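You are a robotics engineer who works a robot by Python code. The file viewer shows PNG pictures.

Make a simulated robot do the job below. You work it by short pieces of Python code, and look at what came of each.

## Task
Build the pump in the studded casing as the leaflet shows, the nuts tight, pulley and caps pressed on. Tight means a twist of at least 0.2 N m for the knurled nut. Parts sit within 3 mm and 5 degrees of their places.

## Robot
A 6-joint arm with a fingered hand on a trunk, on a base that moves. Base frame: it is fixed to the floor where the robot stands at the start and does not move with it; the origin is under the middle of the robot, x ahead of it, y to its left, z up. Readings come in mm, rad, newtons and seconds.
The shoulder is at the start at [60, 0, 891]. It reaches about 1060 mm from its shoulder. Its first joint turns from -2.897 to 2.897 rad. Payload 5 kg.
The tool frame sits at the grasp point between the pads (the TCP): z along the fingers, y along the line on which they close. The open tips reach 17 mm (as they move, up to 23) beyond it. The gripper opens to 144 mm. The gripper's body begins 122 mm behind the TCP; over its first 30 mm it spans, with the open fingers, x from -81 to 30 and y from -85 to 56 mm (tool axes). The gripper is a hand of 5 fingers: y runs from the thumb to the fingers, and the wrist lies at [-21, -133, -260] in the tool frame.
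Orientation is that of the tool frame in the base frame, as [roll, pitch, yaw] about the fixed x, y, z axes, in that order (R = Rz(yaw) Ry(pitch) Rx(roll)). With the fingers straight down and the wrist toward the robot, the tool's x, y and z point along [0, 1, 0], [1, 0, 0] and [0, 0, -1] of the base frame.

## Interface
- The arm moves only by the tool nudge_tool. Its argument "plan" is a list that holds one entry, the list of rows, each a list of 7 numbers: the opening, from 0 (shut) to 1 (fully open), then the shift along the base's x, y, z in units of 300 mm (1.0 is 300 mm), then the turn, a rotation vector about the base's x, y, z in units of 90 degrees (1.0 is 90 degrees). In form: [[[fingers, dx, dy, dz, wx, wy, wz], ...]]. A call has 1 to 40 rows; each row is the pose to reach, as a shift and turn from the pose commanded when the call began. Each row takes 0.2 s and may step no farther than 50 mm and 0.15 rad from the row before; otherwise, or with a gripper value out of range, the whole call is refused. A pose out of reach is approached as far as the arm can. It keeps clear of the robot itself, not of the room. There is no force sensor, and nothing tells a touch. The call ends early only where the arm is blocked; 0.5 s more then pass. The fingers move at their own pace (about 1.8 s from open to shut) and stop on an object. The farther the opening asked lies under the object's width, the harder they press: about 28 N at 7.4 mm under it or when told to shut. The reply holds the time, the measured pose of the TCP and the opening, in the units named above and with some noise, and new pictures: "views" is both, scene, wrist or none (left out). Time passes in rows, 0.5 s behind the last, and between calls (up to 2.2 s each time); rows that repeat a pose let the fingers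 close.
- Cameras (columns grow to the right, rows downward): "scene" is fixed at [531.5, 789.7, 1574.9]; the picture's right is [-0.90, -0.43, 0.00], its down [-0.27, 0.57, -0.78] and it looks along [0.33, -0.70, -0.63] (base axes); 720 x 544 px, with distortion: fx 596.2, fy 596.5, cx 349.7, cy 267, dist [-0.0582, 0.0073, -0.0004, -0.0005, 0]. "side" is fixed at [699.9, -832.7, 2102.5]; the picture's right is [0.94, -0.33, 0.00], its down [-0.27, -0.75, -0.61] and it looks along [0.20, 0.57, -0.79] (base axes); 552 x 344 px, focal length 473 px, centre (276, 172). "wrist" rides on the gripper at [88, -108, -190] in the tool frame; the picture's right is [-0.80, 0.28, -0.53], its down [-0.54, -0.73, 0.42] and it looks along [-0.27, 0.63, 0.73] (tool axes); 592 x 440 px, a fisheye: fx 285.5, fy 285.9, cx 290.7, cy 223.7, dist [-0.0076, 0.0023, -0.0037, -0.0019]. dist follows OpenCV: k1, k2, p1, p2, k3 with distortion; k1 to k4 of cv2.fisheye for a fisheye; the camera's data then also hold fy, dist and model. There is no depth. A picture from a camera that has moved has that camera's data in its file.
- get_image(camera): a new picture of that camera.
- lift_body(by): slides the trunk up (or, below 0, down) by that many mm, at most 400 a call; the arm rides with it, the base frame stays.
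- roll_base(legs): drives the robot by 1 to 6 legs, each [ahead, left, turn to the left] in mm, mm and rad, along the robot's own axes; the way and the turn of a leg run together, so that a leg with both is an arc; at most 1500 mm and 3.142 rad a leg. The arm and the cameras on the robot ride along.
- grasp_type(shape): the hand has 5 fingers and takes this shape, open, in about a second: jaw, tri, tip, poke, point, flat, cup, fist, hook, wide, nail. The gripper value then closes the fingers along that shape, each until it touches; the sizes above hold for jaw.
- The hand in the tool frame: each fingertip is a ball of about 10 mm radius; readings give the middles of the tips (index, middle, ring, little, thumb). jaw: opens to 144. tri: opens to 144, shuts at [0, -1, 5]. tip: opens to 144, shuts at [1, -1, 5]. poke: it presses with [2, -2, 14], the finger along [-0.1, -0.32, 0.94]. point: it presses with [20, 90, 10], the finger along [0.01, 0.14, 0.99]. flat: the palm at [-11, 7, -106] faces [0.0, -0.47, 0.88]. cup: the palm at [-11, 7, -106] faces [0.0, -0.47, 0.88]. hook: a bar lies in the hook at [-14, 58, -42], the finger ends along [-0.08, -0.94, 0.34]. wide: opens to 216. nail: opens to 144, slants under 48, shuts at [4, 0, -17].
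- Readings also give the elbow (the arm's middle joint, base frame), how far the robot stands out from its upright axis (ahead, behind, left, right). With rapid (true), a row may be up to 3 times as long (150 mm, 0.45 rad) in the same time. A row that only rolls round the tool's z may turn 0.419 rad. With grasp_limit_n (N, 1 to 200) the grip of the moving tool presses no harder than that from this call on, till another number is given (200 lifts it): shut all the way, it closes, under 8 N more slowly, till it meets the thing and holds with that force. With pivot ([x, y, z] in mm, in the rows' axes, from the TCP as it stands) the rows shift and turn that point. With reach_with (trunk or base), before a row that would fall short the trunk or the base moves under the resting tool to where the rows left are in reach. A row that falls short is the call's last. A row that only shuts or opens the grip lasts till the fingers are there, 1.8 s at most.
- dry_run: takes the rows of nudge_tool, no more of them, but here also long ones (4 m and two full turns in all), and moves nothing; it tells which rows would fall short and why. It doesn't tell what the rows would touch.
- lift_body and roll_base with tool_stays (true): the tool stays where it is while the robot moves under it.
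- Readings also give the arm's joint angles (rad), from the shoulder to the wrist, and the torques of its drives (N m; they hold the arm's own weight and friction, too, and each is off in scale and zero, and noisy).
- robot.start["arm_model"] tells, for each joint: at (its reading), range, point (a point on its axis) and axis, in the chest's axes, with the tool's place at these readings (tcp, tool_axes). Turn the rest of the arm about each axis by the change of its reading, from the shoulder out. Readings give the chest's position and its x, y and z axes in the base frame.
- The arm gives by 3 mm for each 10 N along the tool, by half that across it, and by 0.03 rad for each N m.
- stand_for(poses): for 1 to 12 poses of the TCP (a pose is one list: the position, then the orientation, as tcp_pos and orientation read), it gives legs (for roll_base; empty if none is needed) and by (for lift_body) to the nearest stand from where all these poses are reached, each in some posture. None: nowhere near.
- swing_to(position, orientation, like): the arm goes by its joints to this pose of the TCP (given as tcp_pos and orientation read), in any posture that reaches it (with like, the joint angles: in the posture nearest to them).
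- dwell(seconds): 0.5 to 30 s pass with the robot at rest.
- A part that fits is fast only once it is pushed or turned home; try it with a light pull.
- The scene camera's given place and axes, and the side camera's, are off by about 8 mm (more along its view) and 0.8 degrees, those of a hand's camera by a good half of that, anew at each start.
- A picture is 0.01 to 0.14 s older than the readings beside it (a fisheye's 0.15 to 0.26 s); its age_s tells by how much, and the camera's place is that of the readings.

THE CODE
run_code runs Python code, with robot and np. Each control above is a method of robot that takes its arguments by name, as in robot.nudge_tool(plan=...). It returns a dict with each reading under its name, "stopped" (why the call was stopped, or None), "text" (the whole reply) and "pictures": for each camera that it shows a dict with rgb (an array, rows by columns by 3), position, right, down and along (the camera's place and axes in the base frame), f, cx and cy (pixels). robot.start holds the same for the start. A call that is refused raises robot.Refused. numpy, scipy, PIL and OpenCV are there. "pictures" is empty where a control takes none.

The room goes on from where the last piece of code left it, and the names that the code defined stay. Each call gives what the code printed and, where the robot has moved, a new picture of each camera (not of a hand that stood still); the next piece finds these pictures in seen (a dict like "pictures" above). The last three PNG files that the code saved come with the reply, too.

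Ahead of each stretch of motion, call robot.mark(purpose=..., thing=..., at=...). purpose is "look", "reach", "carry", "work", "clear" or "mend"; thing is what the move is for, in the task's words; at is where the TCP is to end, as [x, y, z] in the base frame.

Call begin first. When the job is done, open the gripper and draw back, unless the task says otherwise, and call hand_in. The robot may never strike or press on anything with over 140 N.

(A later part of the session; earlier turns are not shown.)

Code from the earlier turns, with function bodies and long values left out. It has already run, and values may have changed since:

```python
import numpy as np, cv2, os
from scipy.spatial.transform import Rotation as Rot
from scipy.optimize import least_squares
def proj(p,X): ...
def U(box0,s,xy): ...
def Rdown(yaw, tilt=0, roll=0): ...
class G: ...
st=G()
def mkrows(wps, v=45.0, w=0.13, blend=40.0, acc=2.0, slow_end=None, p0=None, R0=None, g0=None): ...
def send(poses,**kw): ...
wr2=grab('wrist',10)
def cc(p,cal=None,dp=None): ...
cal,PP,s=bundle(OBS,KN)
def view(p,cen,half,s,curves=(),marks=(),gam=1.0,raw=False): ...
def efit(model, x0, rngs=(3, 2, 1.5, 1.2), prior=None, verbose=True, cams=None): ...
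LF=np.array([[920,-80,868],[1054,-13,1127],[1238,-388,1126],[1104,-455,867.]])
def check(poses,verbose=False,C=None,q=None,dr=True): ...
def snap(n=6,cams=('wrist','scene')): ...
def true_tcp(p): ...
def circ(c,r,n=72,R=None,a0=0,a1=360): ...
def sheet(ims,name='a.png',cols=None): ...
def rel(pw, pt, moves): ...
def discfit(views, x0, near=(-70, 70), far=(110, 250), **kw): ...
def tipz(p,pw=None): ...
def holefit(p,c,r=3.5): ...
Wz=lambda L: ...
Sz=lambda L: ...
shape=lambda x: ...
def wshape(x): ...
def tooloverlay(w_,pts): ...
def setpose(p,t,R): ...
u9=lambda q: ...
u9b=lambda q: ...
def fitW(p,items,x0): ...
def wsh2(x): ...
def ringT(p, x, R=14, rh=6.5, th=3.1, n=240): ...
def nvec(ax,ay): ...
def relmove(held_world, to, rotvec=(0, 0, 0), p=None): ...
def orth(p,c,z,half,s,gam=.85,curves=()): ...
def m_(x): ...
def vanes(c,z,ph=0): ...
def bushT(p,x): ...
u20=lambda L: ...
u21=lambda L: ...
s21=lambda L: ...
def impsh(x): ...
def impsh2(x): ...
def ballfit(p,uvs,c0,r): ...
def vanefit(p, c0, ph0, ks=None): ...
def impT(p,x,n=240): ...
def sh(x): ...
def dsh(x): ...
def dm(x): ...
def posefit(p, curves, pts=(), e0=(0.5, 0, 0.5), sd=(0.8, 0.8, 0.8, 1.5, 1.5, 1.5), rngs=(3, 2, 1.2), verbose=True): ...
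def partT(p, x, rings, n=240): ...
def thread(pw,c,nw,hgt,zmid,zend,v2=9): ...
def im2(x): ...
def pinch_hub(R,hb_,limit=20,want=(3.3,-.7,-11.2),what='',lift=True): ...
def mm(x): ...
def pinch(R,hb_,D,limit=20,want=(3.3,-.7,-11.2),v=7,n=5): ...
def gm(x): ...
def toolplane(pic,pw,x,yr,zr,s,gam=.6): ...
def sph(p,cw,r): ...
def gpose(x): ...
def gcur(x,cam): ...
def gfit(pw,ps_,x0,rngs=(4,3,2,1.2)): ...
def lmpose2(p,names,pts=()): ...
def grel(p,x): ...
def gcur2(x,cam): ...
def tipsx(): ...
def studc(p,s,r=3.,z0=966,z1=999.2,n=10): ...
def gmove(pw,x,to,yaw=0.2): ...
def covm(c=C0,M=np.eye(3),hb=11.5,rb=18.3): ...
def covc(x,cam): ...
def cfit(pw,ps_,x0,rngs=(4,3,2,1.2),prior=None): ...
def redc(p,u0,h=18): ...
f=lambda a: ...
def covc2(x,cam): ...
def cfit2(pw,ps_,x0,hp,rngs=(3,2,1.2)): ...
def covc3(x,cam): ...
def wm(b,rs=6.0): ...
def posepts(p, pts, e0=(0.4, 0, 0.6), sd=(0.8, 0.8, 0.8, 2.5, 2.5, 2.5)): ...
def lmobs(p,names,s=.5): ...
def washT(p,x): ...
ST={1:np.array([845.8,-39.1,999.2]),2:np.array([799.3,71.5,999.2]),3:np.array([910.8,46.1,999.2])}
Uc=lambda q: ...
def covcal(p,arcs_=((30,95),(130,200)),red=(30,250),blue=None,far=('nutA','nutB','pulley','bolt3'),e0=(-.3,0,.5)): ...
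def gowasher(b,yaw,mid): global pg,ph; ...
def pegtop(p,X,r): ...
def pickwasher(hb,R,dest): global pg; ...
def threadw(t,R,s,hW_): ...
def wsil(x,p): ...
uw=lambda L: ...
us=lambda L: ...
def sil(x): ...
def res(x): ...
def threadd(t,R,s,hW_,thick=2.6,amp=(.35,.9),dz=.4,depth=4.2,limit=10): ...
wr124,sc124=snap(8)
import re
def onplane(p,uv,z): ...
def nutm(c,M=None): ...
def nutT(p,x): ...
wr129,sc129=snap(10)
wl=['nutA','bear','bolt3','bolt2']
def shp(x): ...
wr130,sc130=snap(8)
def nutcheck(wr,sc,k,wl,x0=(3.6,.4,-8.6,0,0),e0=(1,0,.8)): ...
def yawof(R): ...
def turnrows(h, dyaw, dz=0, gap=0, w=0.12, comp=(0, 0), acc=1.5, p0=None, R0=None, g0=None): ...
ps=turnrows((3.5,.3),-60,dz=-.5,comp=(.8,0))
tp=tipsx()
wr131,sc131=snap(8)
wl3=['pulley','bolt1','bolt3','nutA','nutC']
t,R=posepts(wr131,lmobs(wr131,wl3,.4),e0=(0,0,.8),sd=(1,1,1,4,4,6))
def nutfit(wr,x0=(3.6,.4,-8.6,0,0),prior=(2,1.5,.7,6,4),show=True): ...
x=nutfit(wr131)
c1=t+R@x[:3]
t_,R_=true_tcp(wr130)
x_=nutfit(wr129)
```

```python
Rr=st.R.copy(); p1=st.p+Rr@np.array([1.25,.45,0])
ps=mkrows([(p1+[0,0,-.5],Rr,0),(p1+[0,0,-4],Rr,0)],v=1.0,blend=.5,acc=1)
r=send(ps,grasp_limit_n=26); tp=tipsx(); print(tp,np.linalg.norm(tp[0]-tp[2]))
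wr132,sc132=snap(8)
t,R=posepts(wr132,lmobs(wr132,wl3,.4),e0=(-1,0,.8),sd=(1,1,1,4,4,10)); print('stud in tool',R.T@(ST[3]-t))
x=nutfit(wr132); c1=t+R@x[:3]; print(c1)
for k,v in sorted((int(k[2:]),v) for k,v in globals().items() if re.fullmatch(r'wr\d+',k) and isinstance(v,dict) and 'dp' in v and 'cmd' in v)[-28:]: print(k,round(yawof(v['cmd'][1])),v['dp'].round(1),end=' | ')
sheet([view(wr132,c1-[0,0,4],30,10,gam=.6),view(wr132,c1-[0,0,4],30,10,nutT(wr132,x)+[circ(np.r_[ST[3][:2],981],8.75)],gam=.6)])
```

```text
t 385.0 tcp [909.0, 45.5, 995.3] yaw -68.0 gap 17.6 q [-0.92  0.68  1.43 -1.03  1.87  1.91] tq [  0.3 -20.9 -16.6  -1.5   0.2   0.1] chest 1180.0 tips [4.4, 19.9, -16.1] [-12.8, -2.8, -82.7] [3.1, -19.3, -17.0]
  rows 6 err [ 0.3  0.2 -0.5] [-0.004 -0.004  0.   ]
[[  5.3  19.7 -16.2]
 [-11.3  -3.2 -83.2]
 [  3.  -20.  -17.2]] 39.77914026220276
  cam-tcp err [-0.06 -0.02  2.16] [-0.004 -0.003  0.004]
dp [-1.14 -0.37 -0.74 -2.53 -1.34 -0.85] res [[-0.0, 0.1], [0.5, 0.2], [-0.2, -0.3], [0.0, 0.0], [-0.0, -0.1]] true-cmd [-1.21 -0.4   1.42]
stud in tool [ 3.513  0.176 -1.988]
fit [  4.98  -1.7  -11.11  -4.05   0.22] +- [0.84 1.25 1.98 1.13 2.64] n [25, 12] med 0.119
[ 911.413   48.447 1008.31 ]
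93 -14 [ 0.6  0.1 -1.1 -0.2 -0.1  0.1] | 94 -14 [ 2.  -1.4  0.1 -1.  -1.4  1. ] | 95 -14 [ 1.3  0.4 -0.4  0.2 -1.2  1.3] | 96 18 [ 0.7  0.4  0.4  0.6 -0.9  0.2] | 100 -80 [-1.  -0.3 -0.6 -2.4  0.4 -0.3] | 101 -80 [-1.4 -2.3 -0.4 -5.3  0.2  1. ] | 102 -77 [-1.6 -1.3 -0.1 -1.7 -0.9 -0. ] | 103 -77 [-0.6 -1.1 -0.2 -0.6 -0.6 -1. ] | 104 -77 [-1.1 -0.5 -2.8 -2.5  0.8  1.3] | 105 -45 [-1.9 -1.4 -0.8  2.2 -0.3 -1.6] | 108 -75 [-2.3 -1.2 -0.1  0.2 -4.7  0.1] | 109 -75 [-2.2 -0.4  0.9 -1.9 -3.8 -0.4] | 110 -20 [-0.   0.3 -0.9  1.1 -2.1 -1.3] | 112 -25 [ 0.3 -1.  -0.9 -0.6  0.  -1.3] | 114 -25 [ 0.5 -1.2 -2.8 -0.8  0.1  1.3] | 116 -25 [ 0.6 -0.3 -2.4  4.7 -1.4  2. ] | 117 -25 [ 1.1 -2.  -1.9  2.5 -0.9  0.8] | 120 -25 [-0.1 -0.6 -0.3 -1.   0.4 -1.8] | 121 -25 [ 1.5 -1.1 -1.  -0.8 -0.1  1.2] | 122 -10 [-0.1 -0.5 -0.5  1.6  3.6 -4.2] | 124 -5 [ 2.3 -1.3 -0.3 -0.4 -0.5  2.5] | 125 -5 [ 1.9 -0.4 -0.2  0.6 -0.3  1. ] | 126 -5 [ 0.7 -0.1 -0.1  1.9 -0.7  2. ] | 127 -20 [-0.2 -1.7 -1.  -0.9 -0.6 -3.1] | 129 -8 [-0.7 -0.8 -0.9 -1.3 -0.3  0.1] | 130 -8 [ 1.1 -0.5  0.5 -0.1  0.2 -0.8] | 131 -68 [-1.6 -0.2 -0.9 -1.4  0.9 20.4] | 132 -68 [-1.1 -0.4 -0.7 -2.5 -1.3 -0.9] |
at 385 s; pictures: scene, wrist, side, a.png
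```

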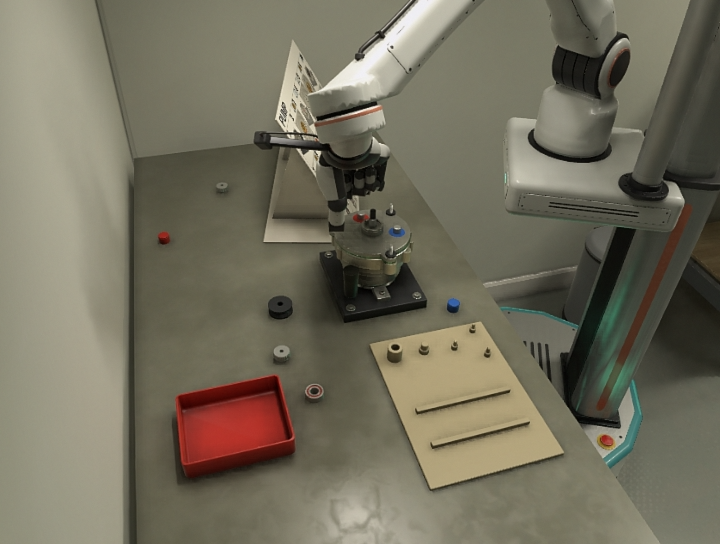

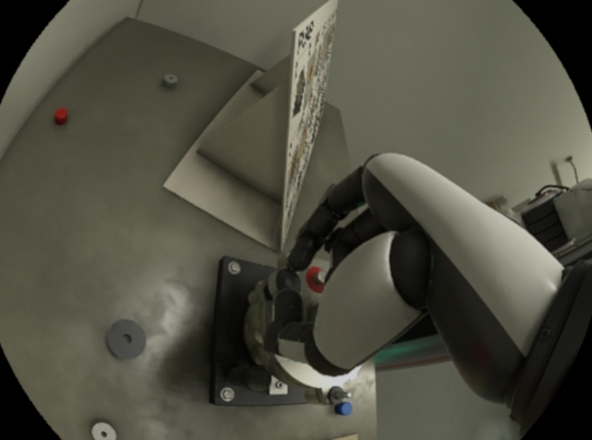

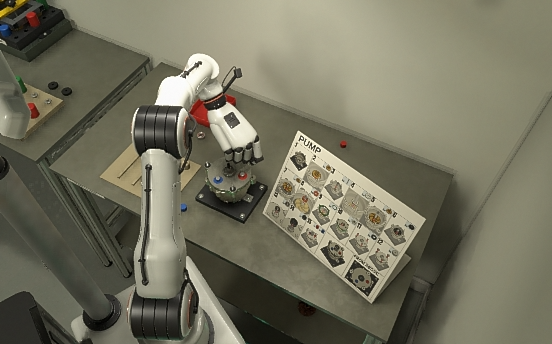

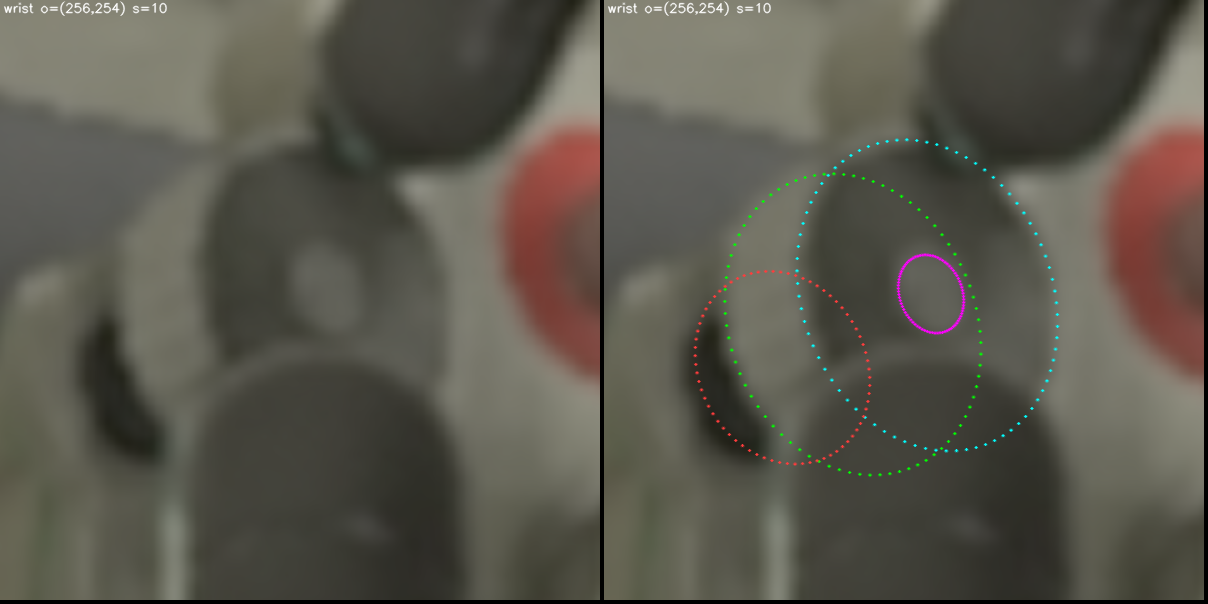

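```python
Rr=st.R.copy()
r=send(mkrows([(st.p+[0,0,-7],Rr,0)],v=1.8,acc=1),grasp_limit_n=26); tp=tipsx(); print(tp,np.linalg.norm(tp[0]-tp[2]))
wr133,sc133=snap(8)
t,R=posepts(wr133,lmobs(wr133,wl3,.4),e0=(-1,0,.8),sd=(1,1,1,4,4,10)); print('stud in tool',R.T@(ST[3]-t),t)
x=nutfit(wr133); c1=t+R@x[:3]; print(c1)
sheet([view(wr133,c1-[0,0,4],30,10,gam=.6),view(wr133,c1-[0,0,4],30,10,nutT(wr133,x)+[circ(np.r_[ST[3][:2],981],8.75)],gam=.6),view(sc133,[880,30,1020],45,6.6,gam=.7)])
```

```text
t 386.1 tcp [907.9, 46.0, 991.7] yaw -68.1 gap 18.9 q [-0.92  0.68  1.43 -1.02  1.85  1.92] tq [ -1.2 -17.4 -15.7  -0.8  -0.6   0. ] chest 1180.2 tips [4.4, 19.9, -16.1] [-12.8, -2.8, -82.7] [2.7, -19.5, -18.1]
  rows 5 err [-0.8  0.7  2.9] [-0.001 -0.007 -0.002]
[[  5.3  19.7 -16.2]
 [-11.3  -3.2 -83.2]
 [  3.  -20.  -18.2]] 39.81683061219213
  cam-tcp err [-0.7   1.76  3.57] [-0.001 -0.006  0.002]
dp [-0.71 -2.44 -1.1  -2.96 -1.14  1.09] res [[-0.0, 0.1], [0.6, 0.1], [-0.1, -0.3], [-0.0, 0.1], [-0.0, -0.1]] true-cmd [-1.41 -0.68  2.46]
stud in tool [ 3.851  0.025 -7.933] [907.284  44.636 991.246]
fit [ 4.29 -0.49 -9.43 -1.61 -0.09] +- [0.43 0.65 0.99 0.84 2.11] n [26, 12] med 0.092
[ 911.001   46.751 1000.695]
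at 386 s; pictures: scene, wrist, side, a.png
```

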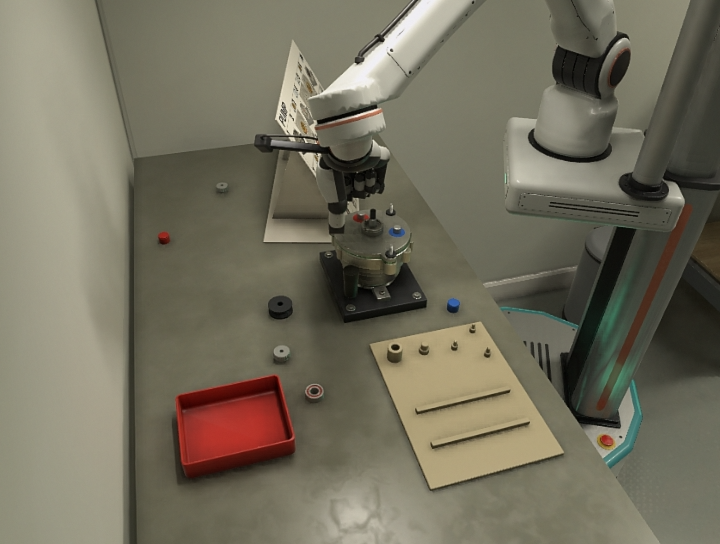

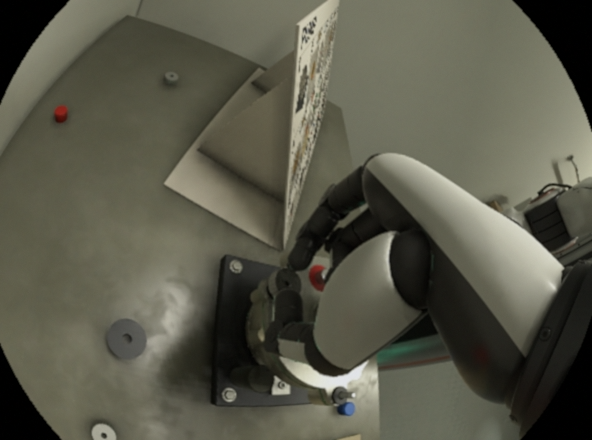

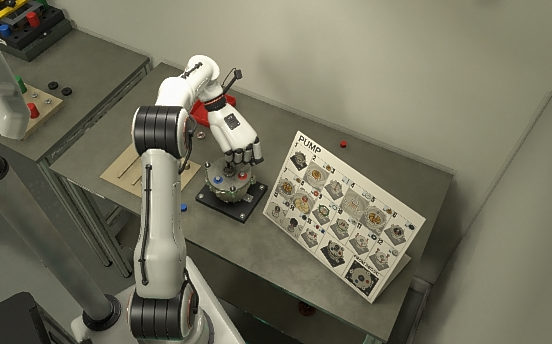

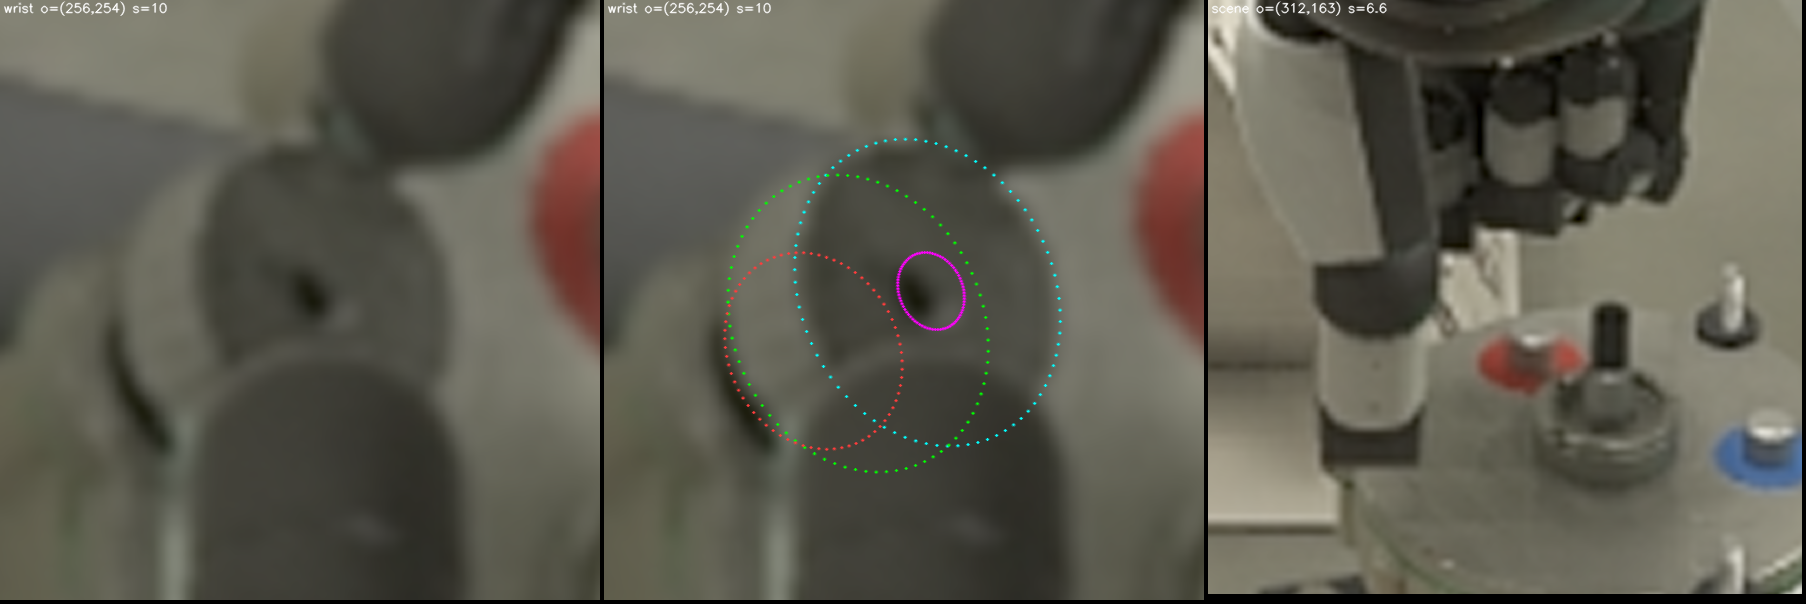

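```python
def tri2(items,x0):
    s=least_squares(lambda X:np.concatenate([proj(cc(p),true_tcp(w)[0]+true_tcp(w)[1]@X)[0]-np.array(uv) for p,w,uv in items]),x0); return s.x.round(1),s.fun.round(1)
t,R=true_tcp(wr133)
for uv in [(1455-1208,248),(1530-1208,232),(1660-1208,200),(1590-1208,205)]:
    u=U((312,163),6.6,uv)
    print([least_squares(lambda x:proj(cc(sc133),t+R@[x[0],y,x[1]])[0]-u,[0,-40]).x.round(0).tolist() for y in (0,20,35,45)])
ims=[toolplane(sc124,wr124,x,(-80,100),(-110,20),3.2,gam=.5) for x in (-12,-36,-54)]
sd_=seen['side']
sheet(ims+[view(sc133,[880,30,1040],35,8.2,gam=.45),view(sc124,true_tcp(wr124)[0]+[0,-20,45],35,8.2,gam=.45),view(sc129,true_tcp(wr129)[0]+[0,-20,45],35,8.2,gam=.45)],cols=3)
```

```text
[[-18.0, -46.0], [-17.0, -33.0], [-16.0, -23.0], [-15.0, -16.0]]
[[-36.0, -52.0], [-36.0, -39.0], [-35.0, -29.0], [-35.0, -23.0]]
[[-68.0, -63.0], [-68.0, -50.0], [-68.0, -41.0], [-69.0, -34.0]]
[[-51.0, -61.0], [-51.0, -48.0], [-51.0, -38.0], [-50.0, -32.0]]
at 386 s; pictures: a.png
```

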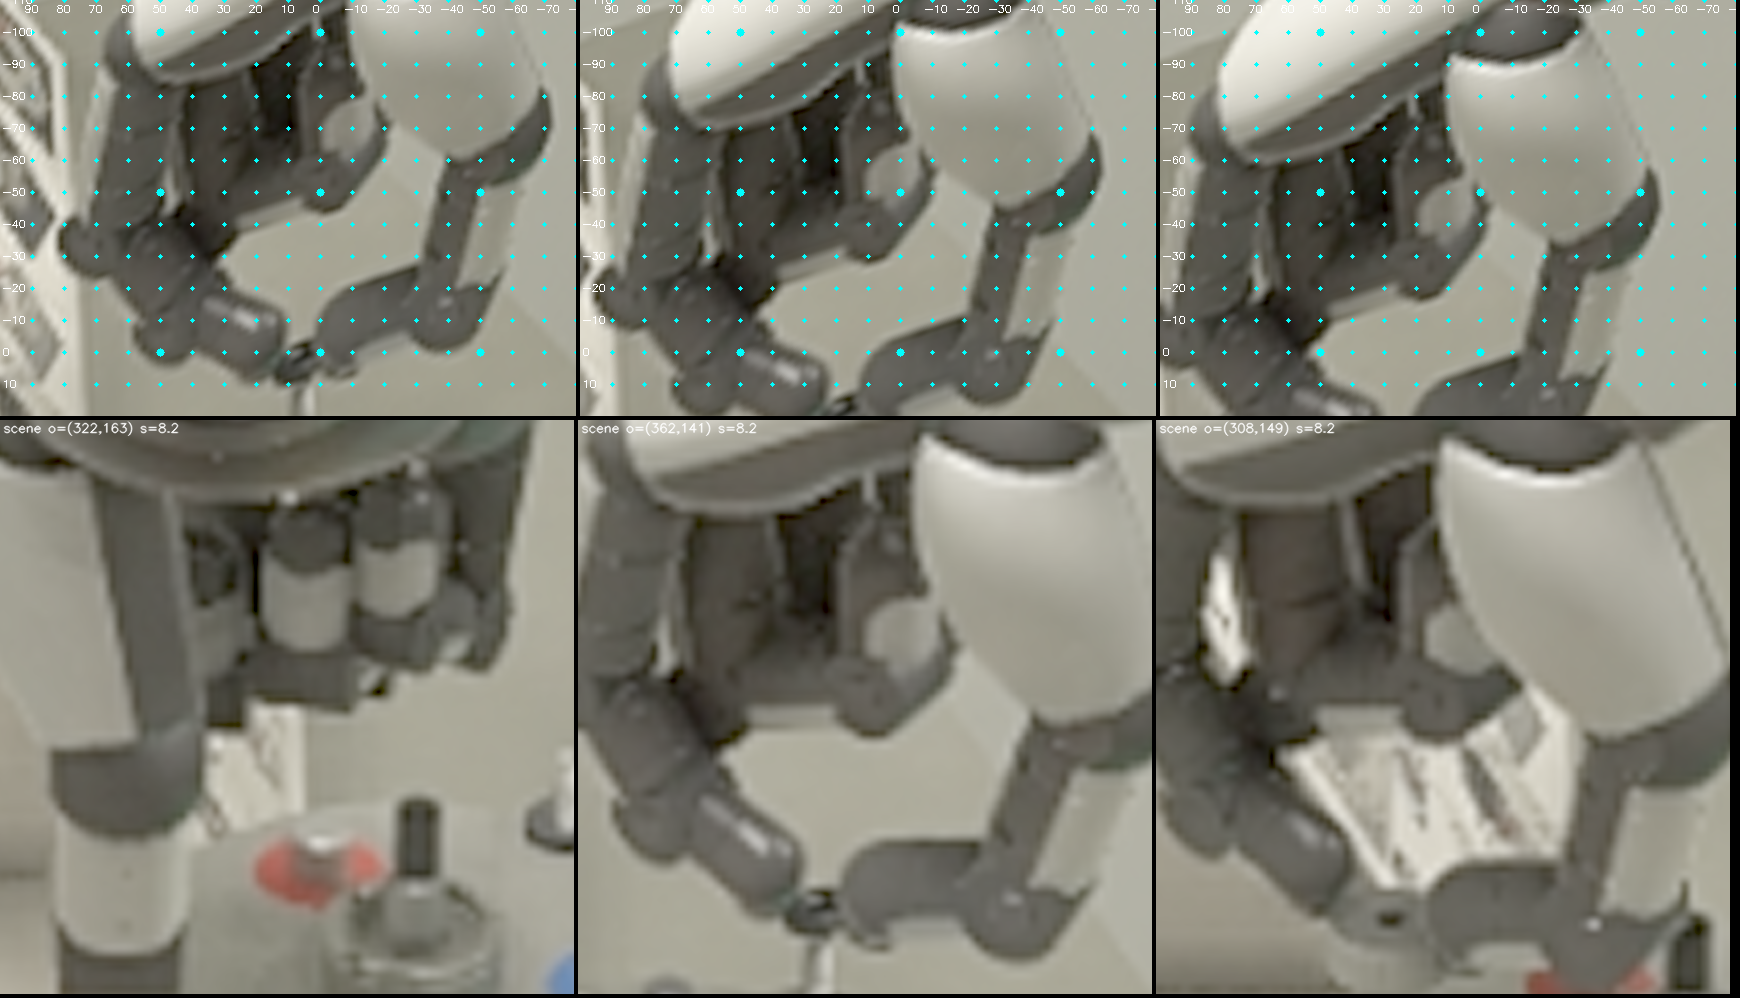

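```python
ps=turnrows((3.7,.1),-60,dz=0,comp=(.5,-.5)); check(ps)
robot.mark(purpose="work",thing="knurled nut",at=list(ps[-1][0]))
r=send(ps+[ps[-1]],grasp_limit_n=26); tp=tipsx(); print(tp,np.linalg.norm(tp[0]-tp[2]))
wr134,sc134=snap(8)
sheet([view(wr134,(286,284),30,10,gam=.6),view(sc134,[910,46,995],24,12.5,gam=.7),view(sc134,[880,30,1020],45,6.6,gam=.7)])
```

```text
n 11 min clear [150  56 169] max dq 0.07 min|q6| 1.87 q end [-0.74  0.9   0.    1.07 -0.78  2.29  2.4 ]
every row is in reach
t 388.7 tcp [910.1, 49.8, 991.9] yaw -128.3 gap 19.0 q [-0.74  0.89  1.07 -0.78  2.3   2.39] tq [  0.9 -21.4 -15.8  -0.    0.4  -0. ] chest 1180.2 tips [4.3, 21.1, -16.2] [-12.8, -2.8, -82.7] [4.3, -20.0, -18.2]
  rows 12 err [0.3 1.3 3.1] [-0.002 -0.001 -0.005]
[[  4.4  20.  -16.2]
 [-11.2  -3.3 -83.2]
 [  4.4 -20.6 -18.2]] 40.64923123504306
  cam-tcp err [0.1  0.23 3.59] [-0.002 -0.     0.002]
at 389 s; pictures: scene, wrist, side, a.png
```

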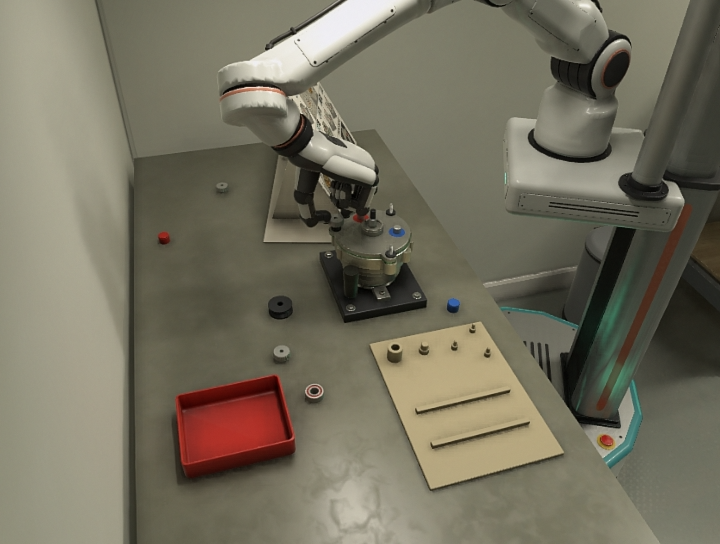

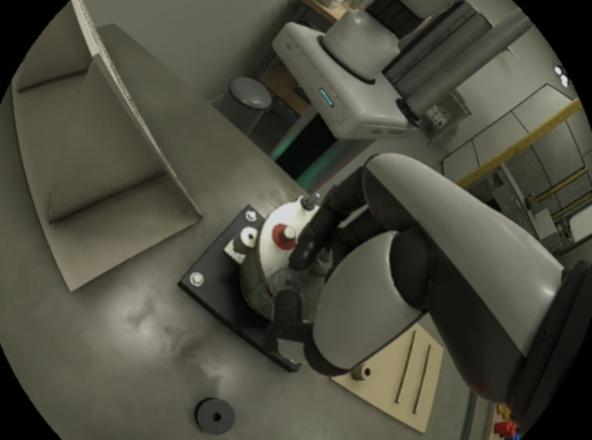

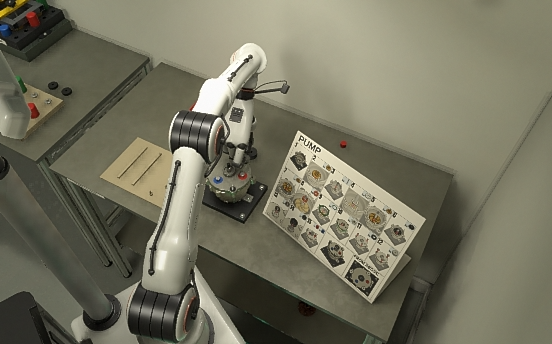

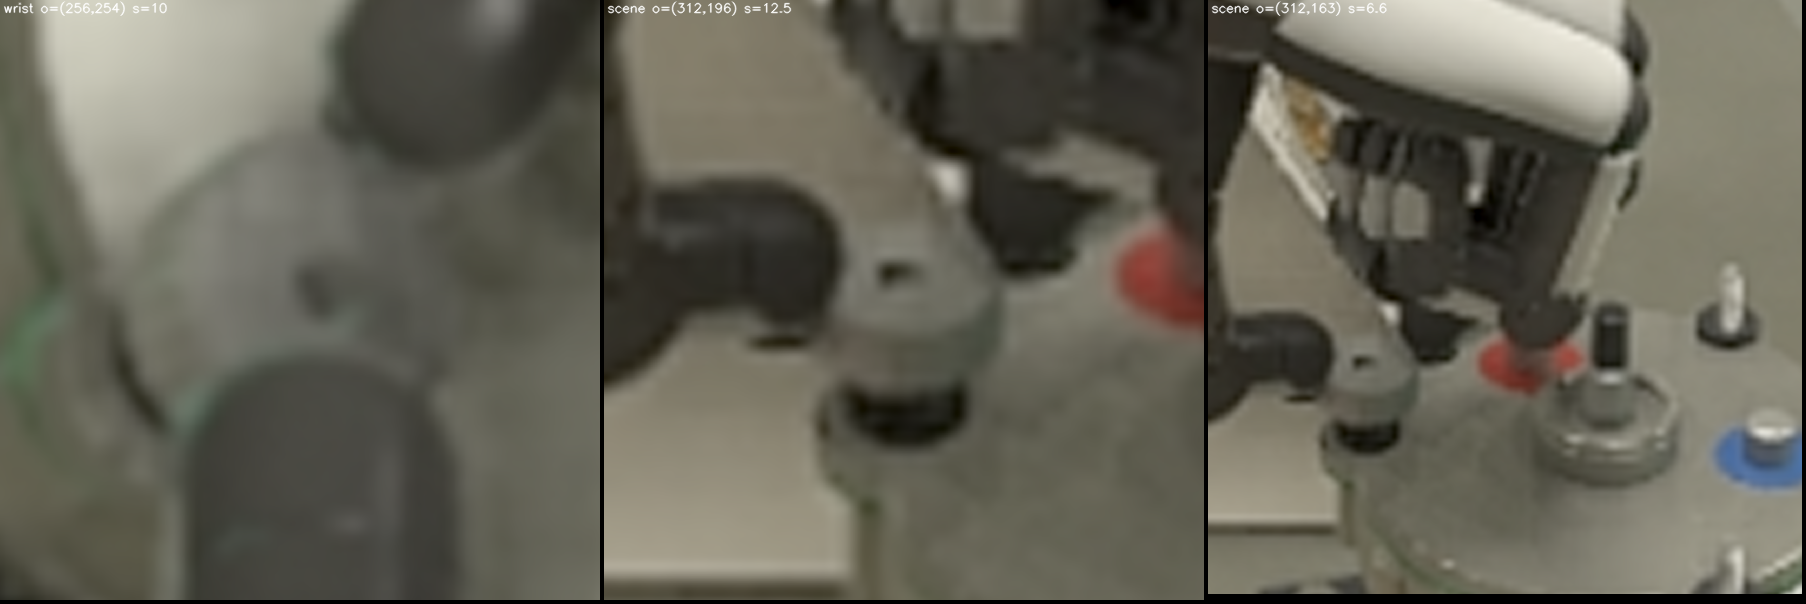

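```python
t,R=posepts(wr134,lmobs(wr134,['pulley','bolt1','bolt4'],.4),e0=(-1,0,2.5),sd=(1,1,1,4,4,6)); print('stud in tool',R.T@(ST[3]-t),t)
c1=np.r_[ST[3][:2],1000.]
ims=[view(sc134,c1-[0,0,10],16,18,gam=.8),view(sc134,c1-[0,0,10],16,18,nutm(c1)+[circ(np.r_[ST[3][:2],981],8.75),circ(np.r_[ST[3][:2],978.4],8.75)],gam=.8),view(sc134,np.r_[ST[1][:2],990],16,18,[circ(ST[1],3),circ(np.r_[ST[1][:2],981],8.75),circ(np.r_[ST[1][:2],978.4],8.75)],gam=.8)]
sheet(ims)
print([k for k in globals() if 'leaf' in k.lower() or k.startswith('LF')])
import glob,os; print(sorted(glob.glob('*.png'))[:40])
```

```text
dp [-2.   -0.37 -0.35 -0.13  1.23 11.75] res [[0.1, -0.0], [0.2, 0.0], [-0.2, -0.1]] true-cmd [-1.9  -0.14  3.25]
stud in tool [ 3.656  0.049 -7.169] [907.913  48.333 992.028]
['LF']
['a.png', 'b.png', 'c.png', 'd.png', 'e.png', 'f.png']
at 389 s; pictures: a.png
```

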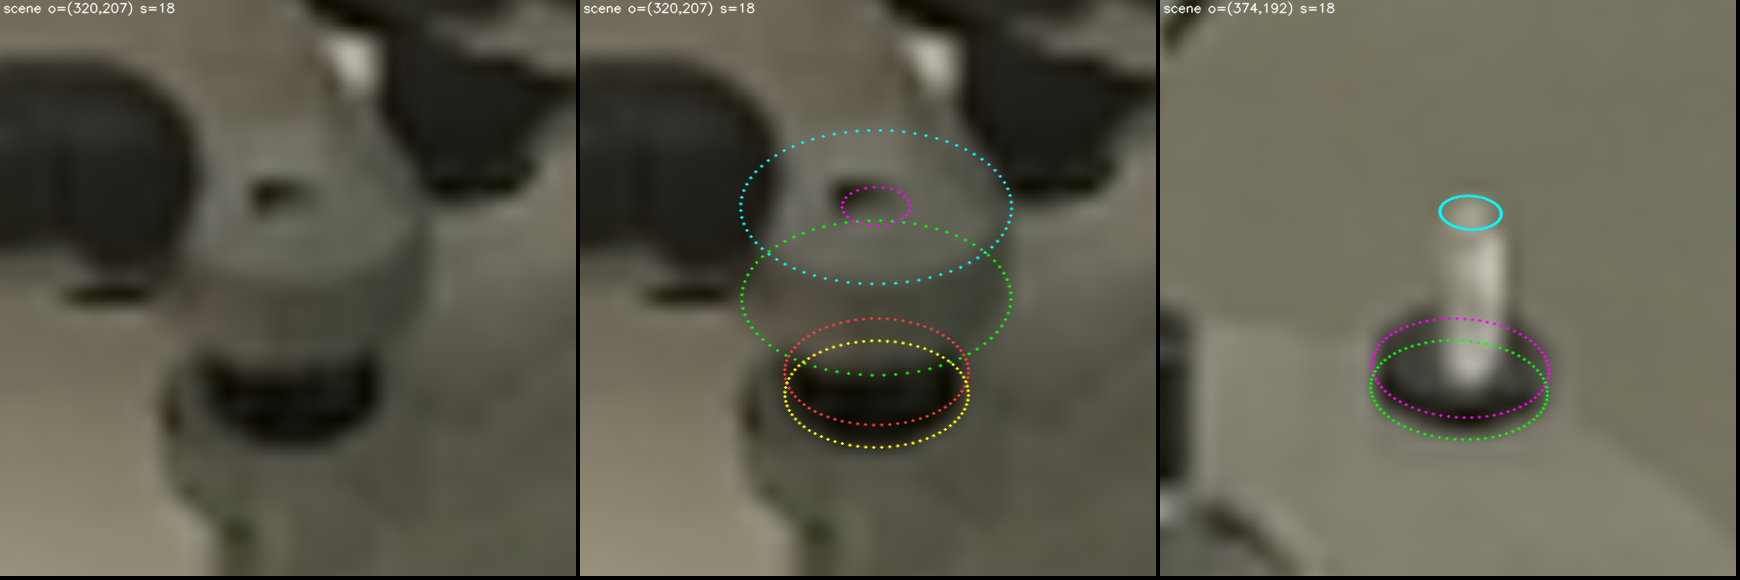

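```python
print(type(LF), LF if not hasattr(LF,'shape') else LF.shape)
BL,TL,TR=np.array([920,-80,868.]),np.array([1054,-13,1127.]),np.array([1238,-388,1126.])
ex=TR-TL; ey=BL-TL; nl=np.cross(ex,ey); nl/=np.linalg.norm(nl)
def leaf(p,u0,u1,v0,v1,s=3):
    U_,V_=np.meshgrid(np.linspace(u0,u1,int((u1-u0)*418*s)),np.linspace(v0,v1,int((v1-v0)*299*s)))
    X=TL+U_[...,None]*ex+V_[...,None]*ey; uv=proj(cc(p),X.reshape(-1,3)).reshape(*U_.shape,2).astype(np.float32)
    im=cv2.remap(p.get('f32',p['rgb'].astype(np.float32)),uv[...,0],uv[...,1],cv2.INTER_CUBIC); return np.clip(im*255/np.percentile(im,99),0,255).astype(np.uint8)
L=[]
for k,v in list(globals().items()):
    if re.fullmatch(r'(wr|sd)\w*',k) and isinstance(v,dict) and 'position' in v:
        X=TL+.9*ex+.55*ey; q=cc(v); d=X-q['position']
        if d@q['along']>0:
            a=proj(q,np.array([X,X+ex/418,X+ey/299])); J=np.linalg.svd(a[1:]-a[0])[1]
            if 10<a[0,0]<580 and 10<a[0,1]<430 and d@nl*np.sign(nl@[-1,0,0])<0: L.append((round(J[1],2),k,a[0].round(0).tolist()))
L.sort(reverse=True); print(L[:25])
```

```text
<class 'numpy.ndarray'> (4, 3)
[(np.float64(0.58), 'wr2', [293.0, 286.0]), (np.float64(0.33), 'wr3', [213.0, 339.0]), (np.float64(0.32), 'sd_', [380.0, 258.0]), (np.float64(0.32), 'sd69', [380.0, 258.0]), (np.float64(0.32), 'sd67', [380.0, 258.0]), (np.float64(0.32), 'sd64', [380.0, 258.0]), (np.float64(0.32), 'sd63', [380.0, 258.0]), (np.float64(0.32), 'sd60', [380.0, 258.0]), (np.float64(0.32), 'sd47', [380.0, 258.0]), (np.float64(0.32), 'sd44', [380.0, 258.0]), (np.float64(0.32), 'sd43', [380.0, 258.0]), (np.float64(0.32), 'sd42', [380.0, 258.0]), (np.float64(0.32), 'sd41', [380.0, 258.0]), (np.float64(0.32), 'sd40', [380.0, 258.0]), (np.float64(0.32), 'sd39', [380.0, 258.0]), (np.float64(0.32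), 'sd38', [380.0, 258.0]), (np.float64(0.32), 'sd37', [380.0, 258.0]), (np.float64(0.32), 'sd30', [380.0, 258.0]), (np.float64(0.32), 'sd29', [380.0, 258.0]), (np.float64(0.32), 'sd28', [380.0, 258.0]), (np.float64(0.32), 'sd27', [380.0, 258.0]), (np.float64(0.32), 'sd23', [380.0, 258.0]), (np.float64(0.32), 'sd21', [380.0, 258.0]), (np.float64(0.32), 'sd2', [380.0, 258.0]), (np.float64(0.32), 'sd11', [380.0, 258.0])]
at 389 s; pictures: none, as the robot has not moved
```

```python
sheet([leaf(wr2,0,1,.38,1,4.4)])
sheet([leaf(wr2,.64,1,.38,1,6),leaf(wr2,0,.52,.68,1,4.6)],name='b.png')
```

```text
scaled 0.9952854897852279
at 389 s; pictures: a.png, b.png
```

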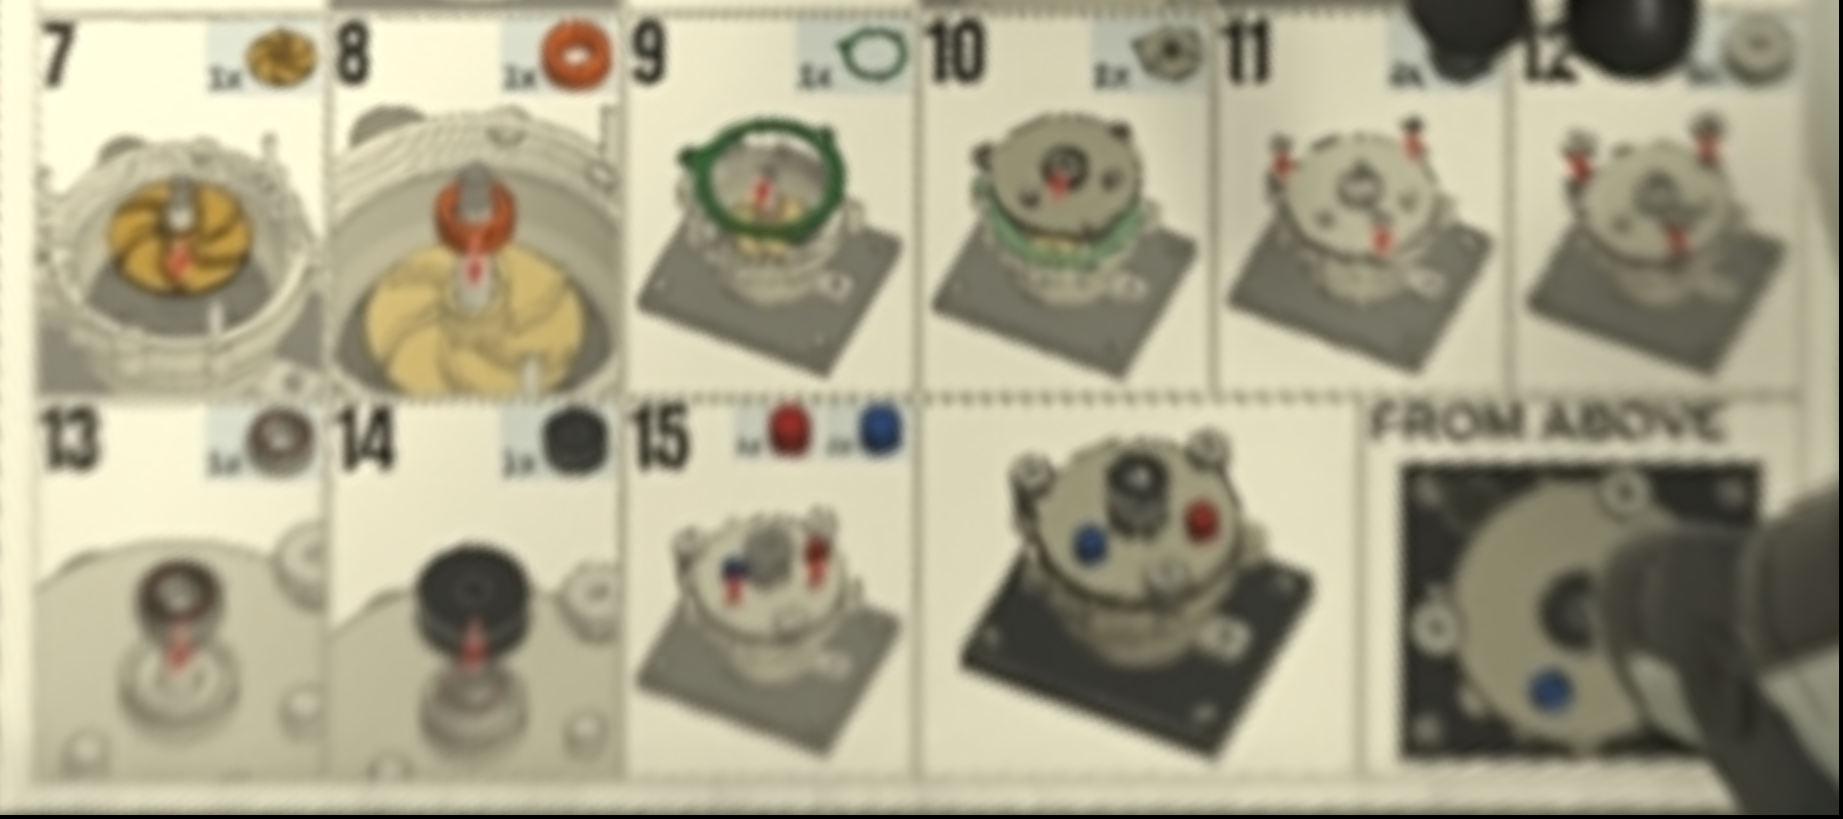

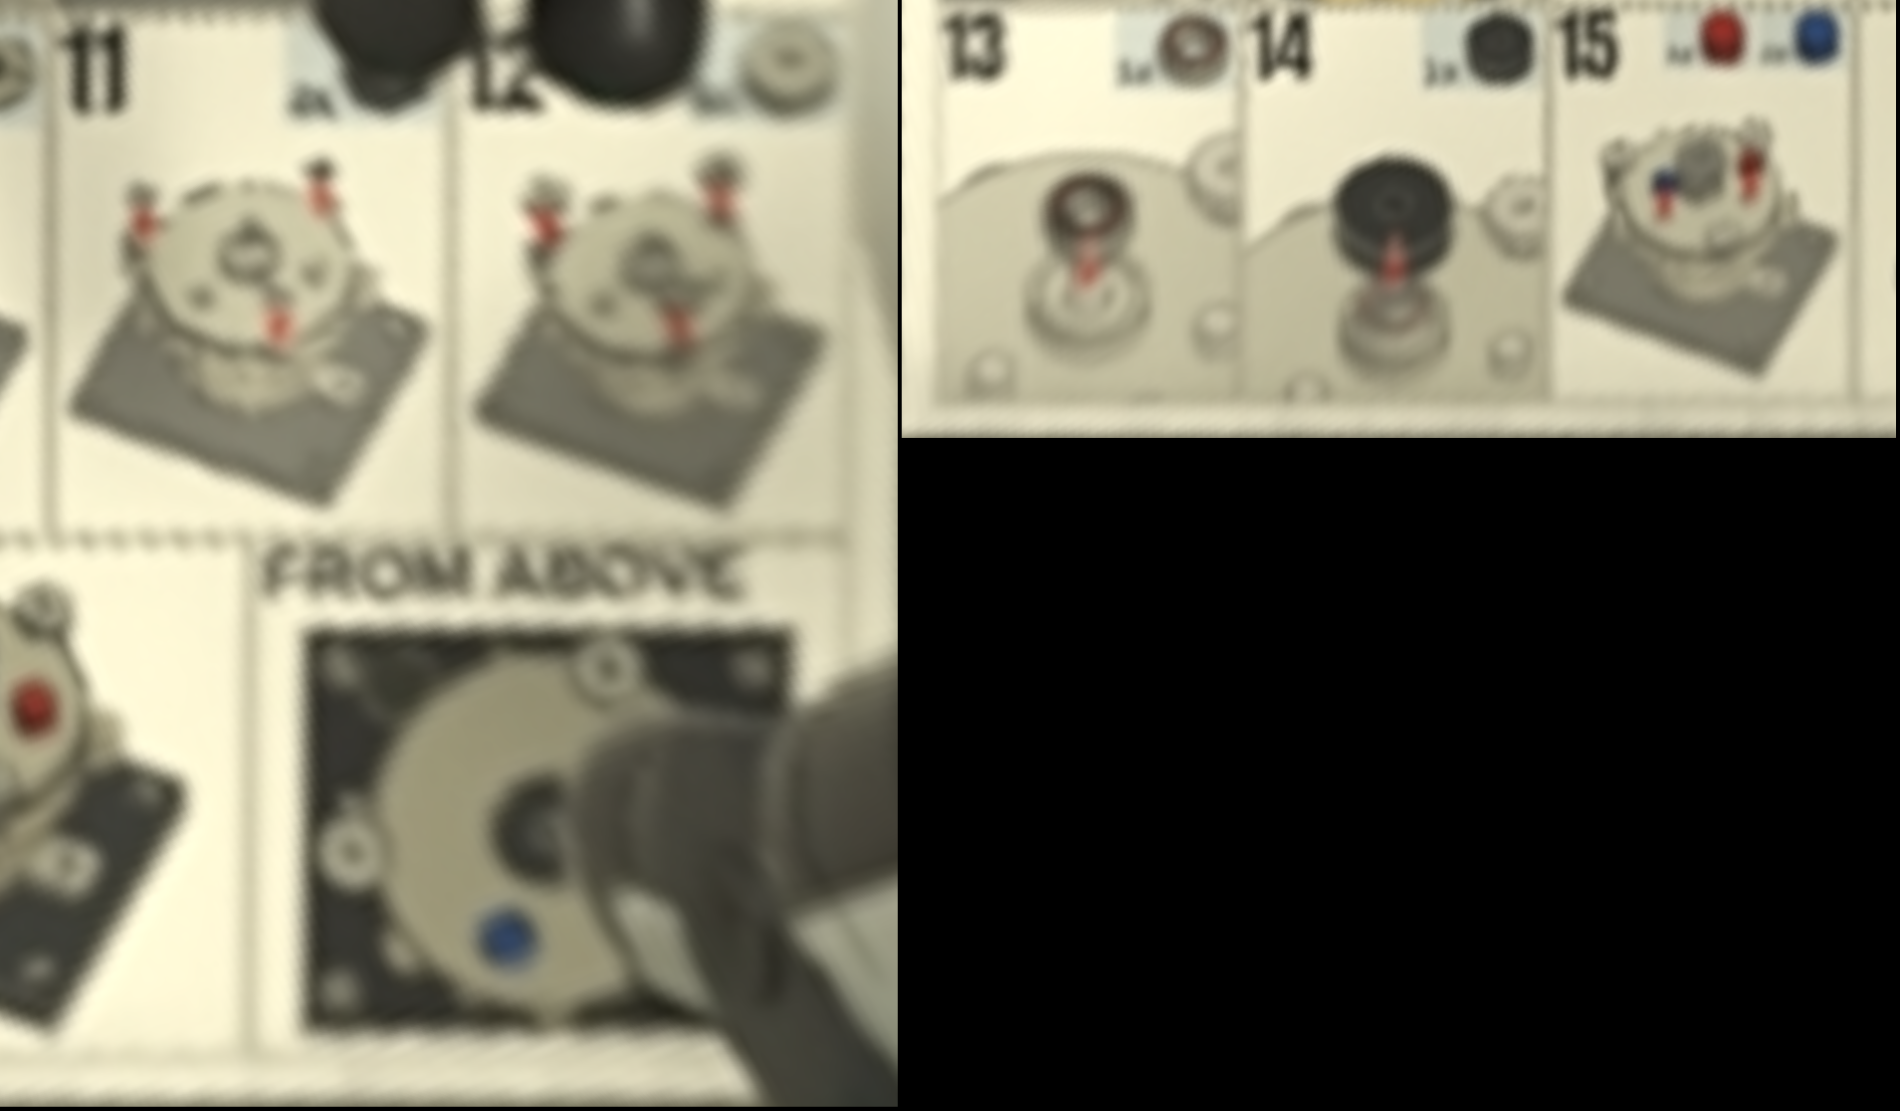

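```python
EY=np.array([-150,-128,-68,-25,-8,35]); EX=np.array([-1.9,-1.9,-1.3,.6,1.0,1.0]); EYY=np.array([-.1,-.1,-.5,-.3,-.4,-.3])
def npose(k,yaw,z,h=(3.6,.1)):
    R_=Rdown(yaw); e=np.array([np.interp(yaw,EY,EX),np.interp(yaw,EY,EYY),0])
    return np.r_[ST[k][:2],z]-R_@np.r_[h,0]-e,R_
def arc(k,y0,y1,z0,z1,gap,h=(3.6,.1),w=.146,acc=1.5):
    L=abs(np.radians(y1-y0))/w; n=int(np.ceil(L+acc)); tt=np.arange(1,n+1)/n; f=min(.5,acc/n); vm=1/(1-f)
    u=np.where(tt<f,vm*tt*tt/(2*f),np.where(tt>1-f,1-vm*(1-tt)**2/(2*f),vm*(tt-f/2)))
    return [npose(k,y0+(y1-y0)*a,z0+(z1-z0)*a,h)+(gap,) for a in u]
LOG=[]
def cycle(k,ya,yb,z,h=(3.6,.1),og=29,dz=0,lim=200,ns=4):
    y0=yawof(st.R); p0,R0=st.p.copy(),st.R.copy()
    back=arc(k,y0,ya,p0[2],z,og,h); pa,Ra,_=back[-1]
    robot.mark(purpose="work",thing="knurled nut",at=list(npose(k,yb,z+dz,h)[0]))
    r=send([(p0,R0,og)]+back+[(pa,Ra,0)]*ns,grasp_limit_n=lim); tp=tipsx(); dd=np.linalg.norm(tp[0]-tp[2]); print('  grip',tp[[0,2]].tolist(),round(dd,1))
    if not 35<dd<50: print('bad grip'); return r
    fw=arc(k,ya,yb,z,z+dz,0,h); r=send(fw+[fw[-1]]); tp=tipsx(); print('  end',tp[[0,2]].tolist(),round(np.linalg.norm(tp[0]-tp[2]),1), np.round(r['joint torques'],2))
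    LOG.append((k,yb,r)); return r
print(st.p, npose(3,-128,st.p[2])[0])
r=cycle(3,-8,-128,988.8)
wr135,sc135=snap(8)
sheet([view(wr135,(286,284),30,10,gam=.6),view(wr134,(286,284),30,10,gam=.6),view(sc135,c1-[0,0,10],16,18,nutm(c1)[:2],gam=.8)])
```

```text
[909.809  48.47  988.783] [909.925  48.495 988.783]
t 395.2 tcp [908.9, 42.5, 990.3] yaw -8.5 gap 23.3 q [-0.95  0.36  1.95 -1.14  1.04  1.66] tq [ -0.9 -17.  -16.2  -1.4   0.1  -0. ] chest 1180.2 tips [2.7, 23.9, -16.3] [-12.3, -4.7, -71.9] [2.7, -18.2, -18.5]
  rows 21 err [-0.3 -0.4  1.5] [-0.003 -0.001 -0.008]
  grip [[3.5, 24.6, -16.2], [2.6, -17.7, -18.2]] 42.4
t 399.1 tcp [910.2, 50.3, 990.4] yaw -128.1 gap 18.5 q [-0.74  0.89  1.07 -0.78  2.31  2.39] tq [  3.8 -22.2 -12.8  -0.9   0.9   0.3] chest 1180.8 tips [5.3, 20.4, -15.6] [-12.5, -3.5, -81.9] [2.9, -18.8, -16.5]
  rows 17 err [0.3 1.8 1.6] [ 0.001  0.002 -0.002]
  end [[5.0, 20.9, -16.2], [2.8, -19.3, -17.2]] 40.3 [  3.76 -22.15  -1.29 -12.79  -0.88   0.93   0.26]
  cam-tcp err [-0.3   2.57  3.32] [0.001 0.003 0.002]
at 399 s; pictures: scene, wrist, side, a.png
```

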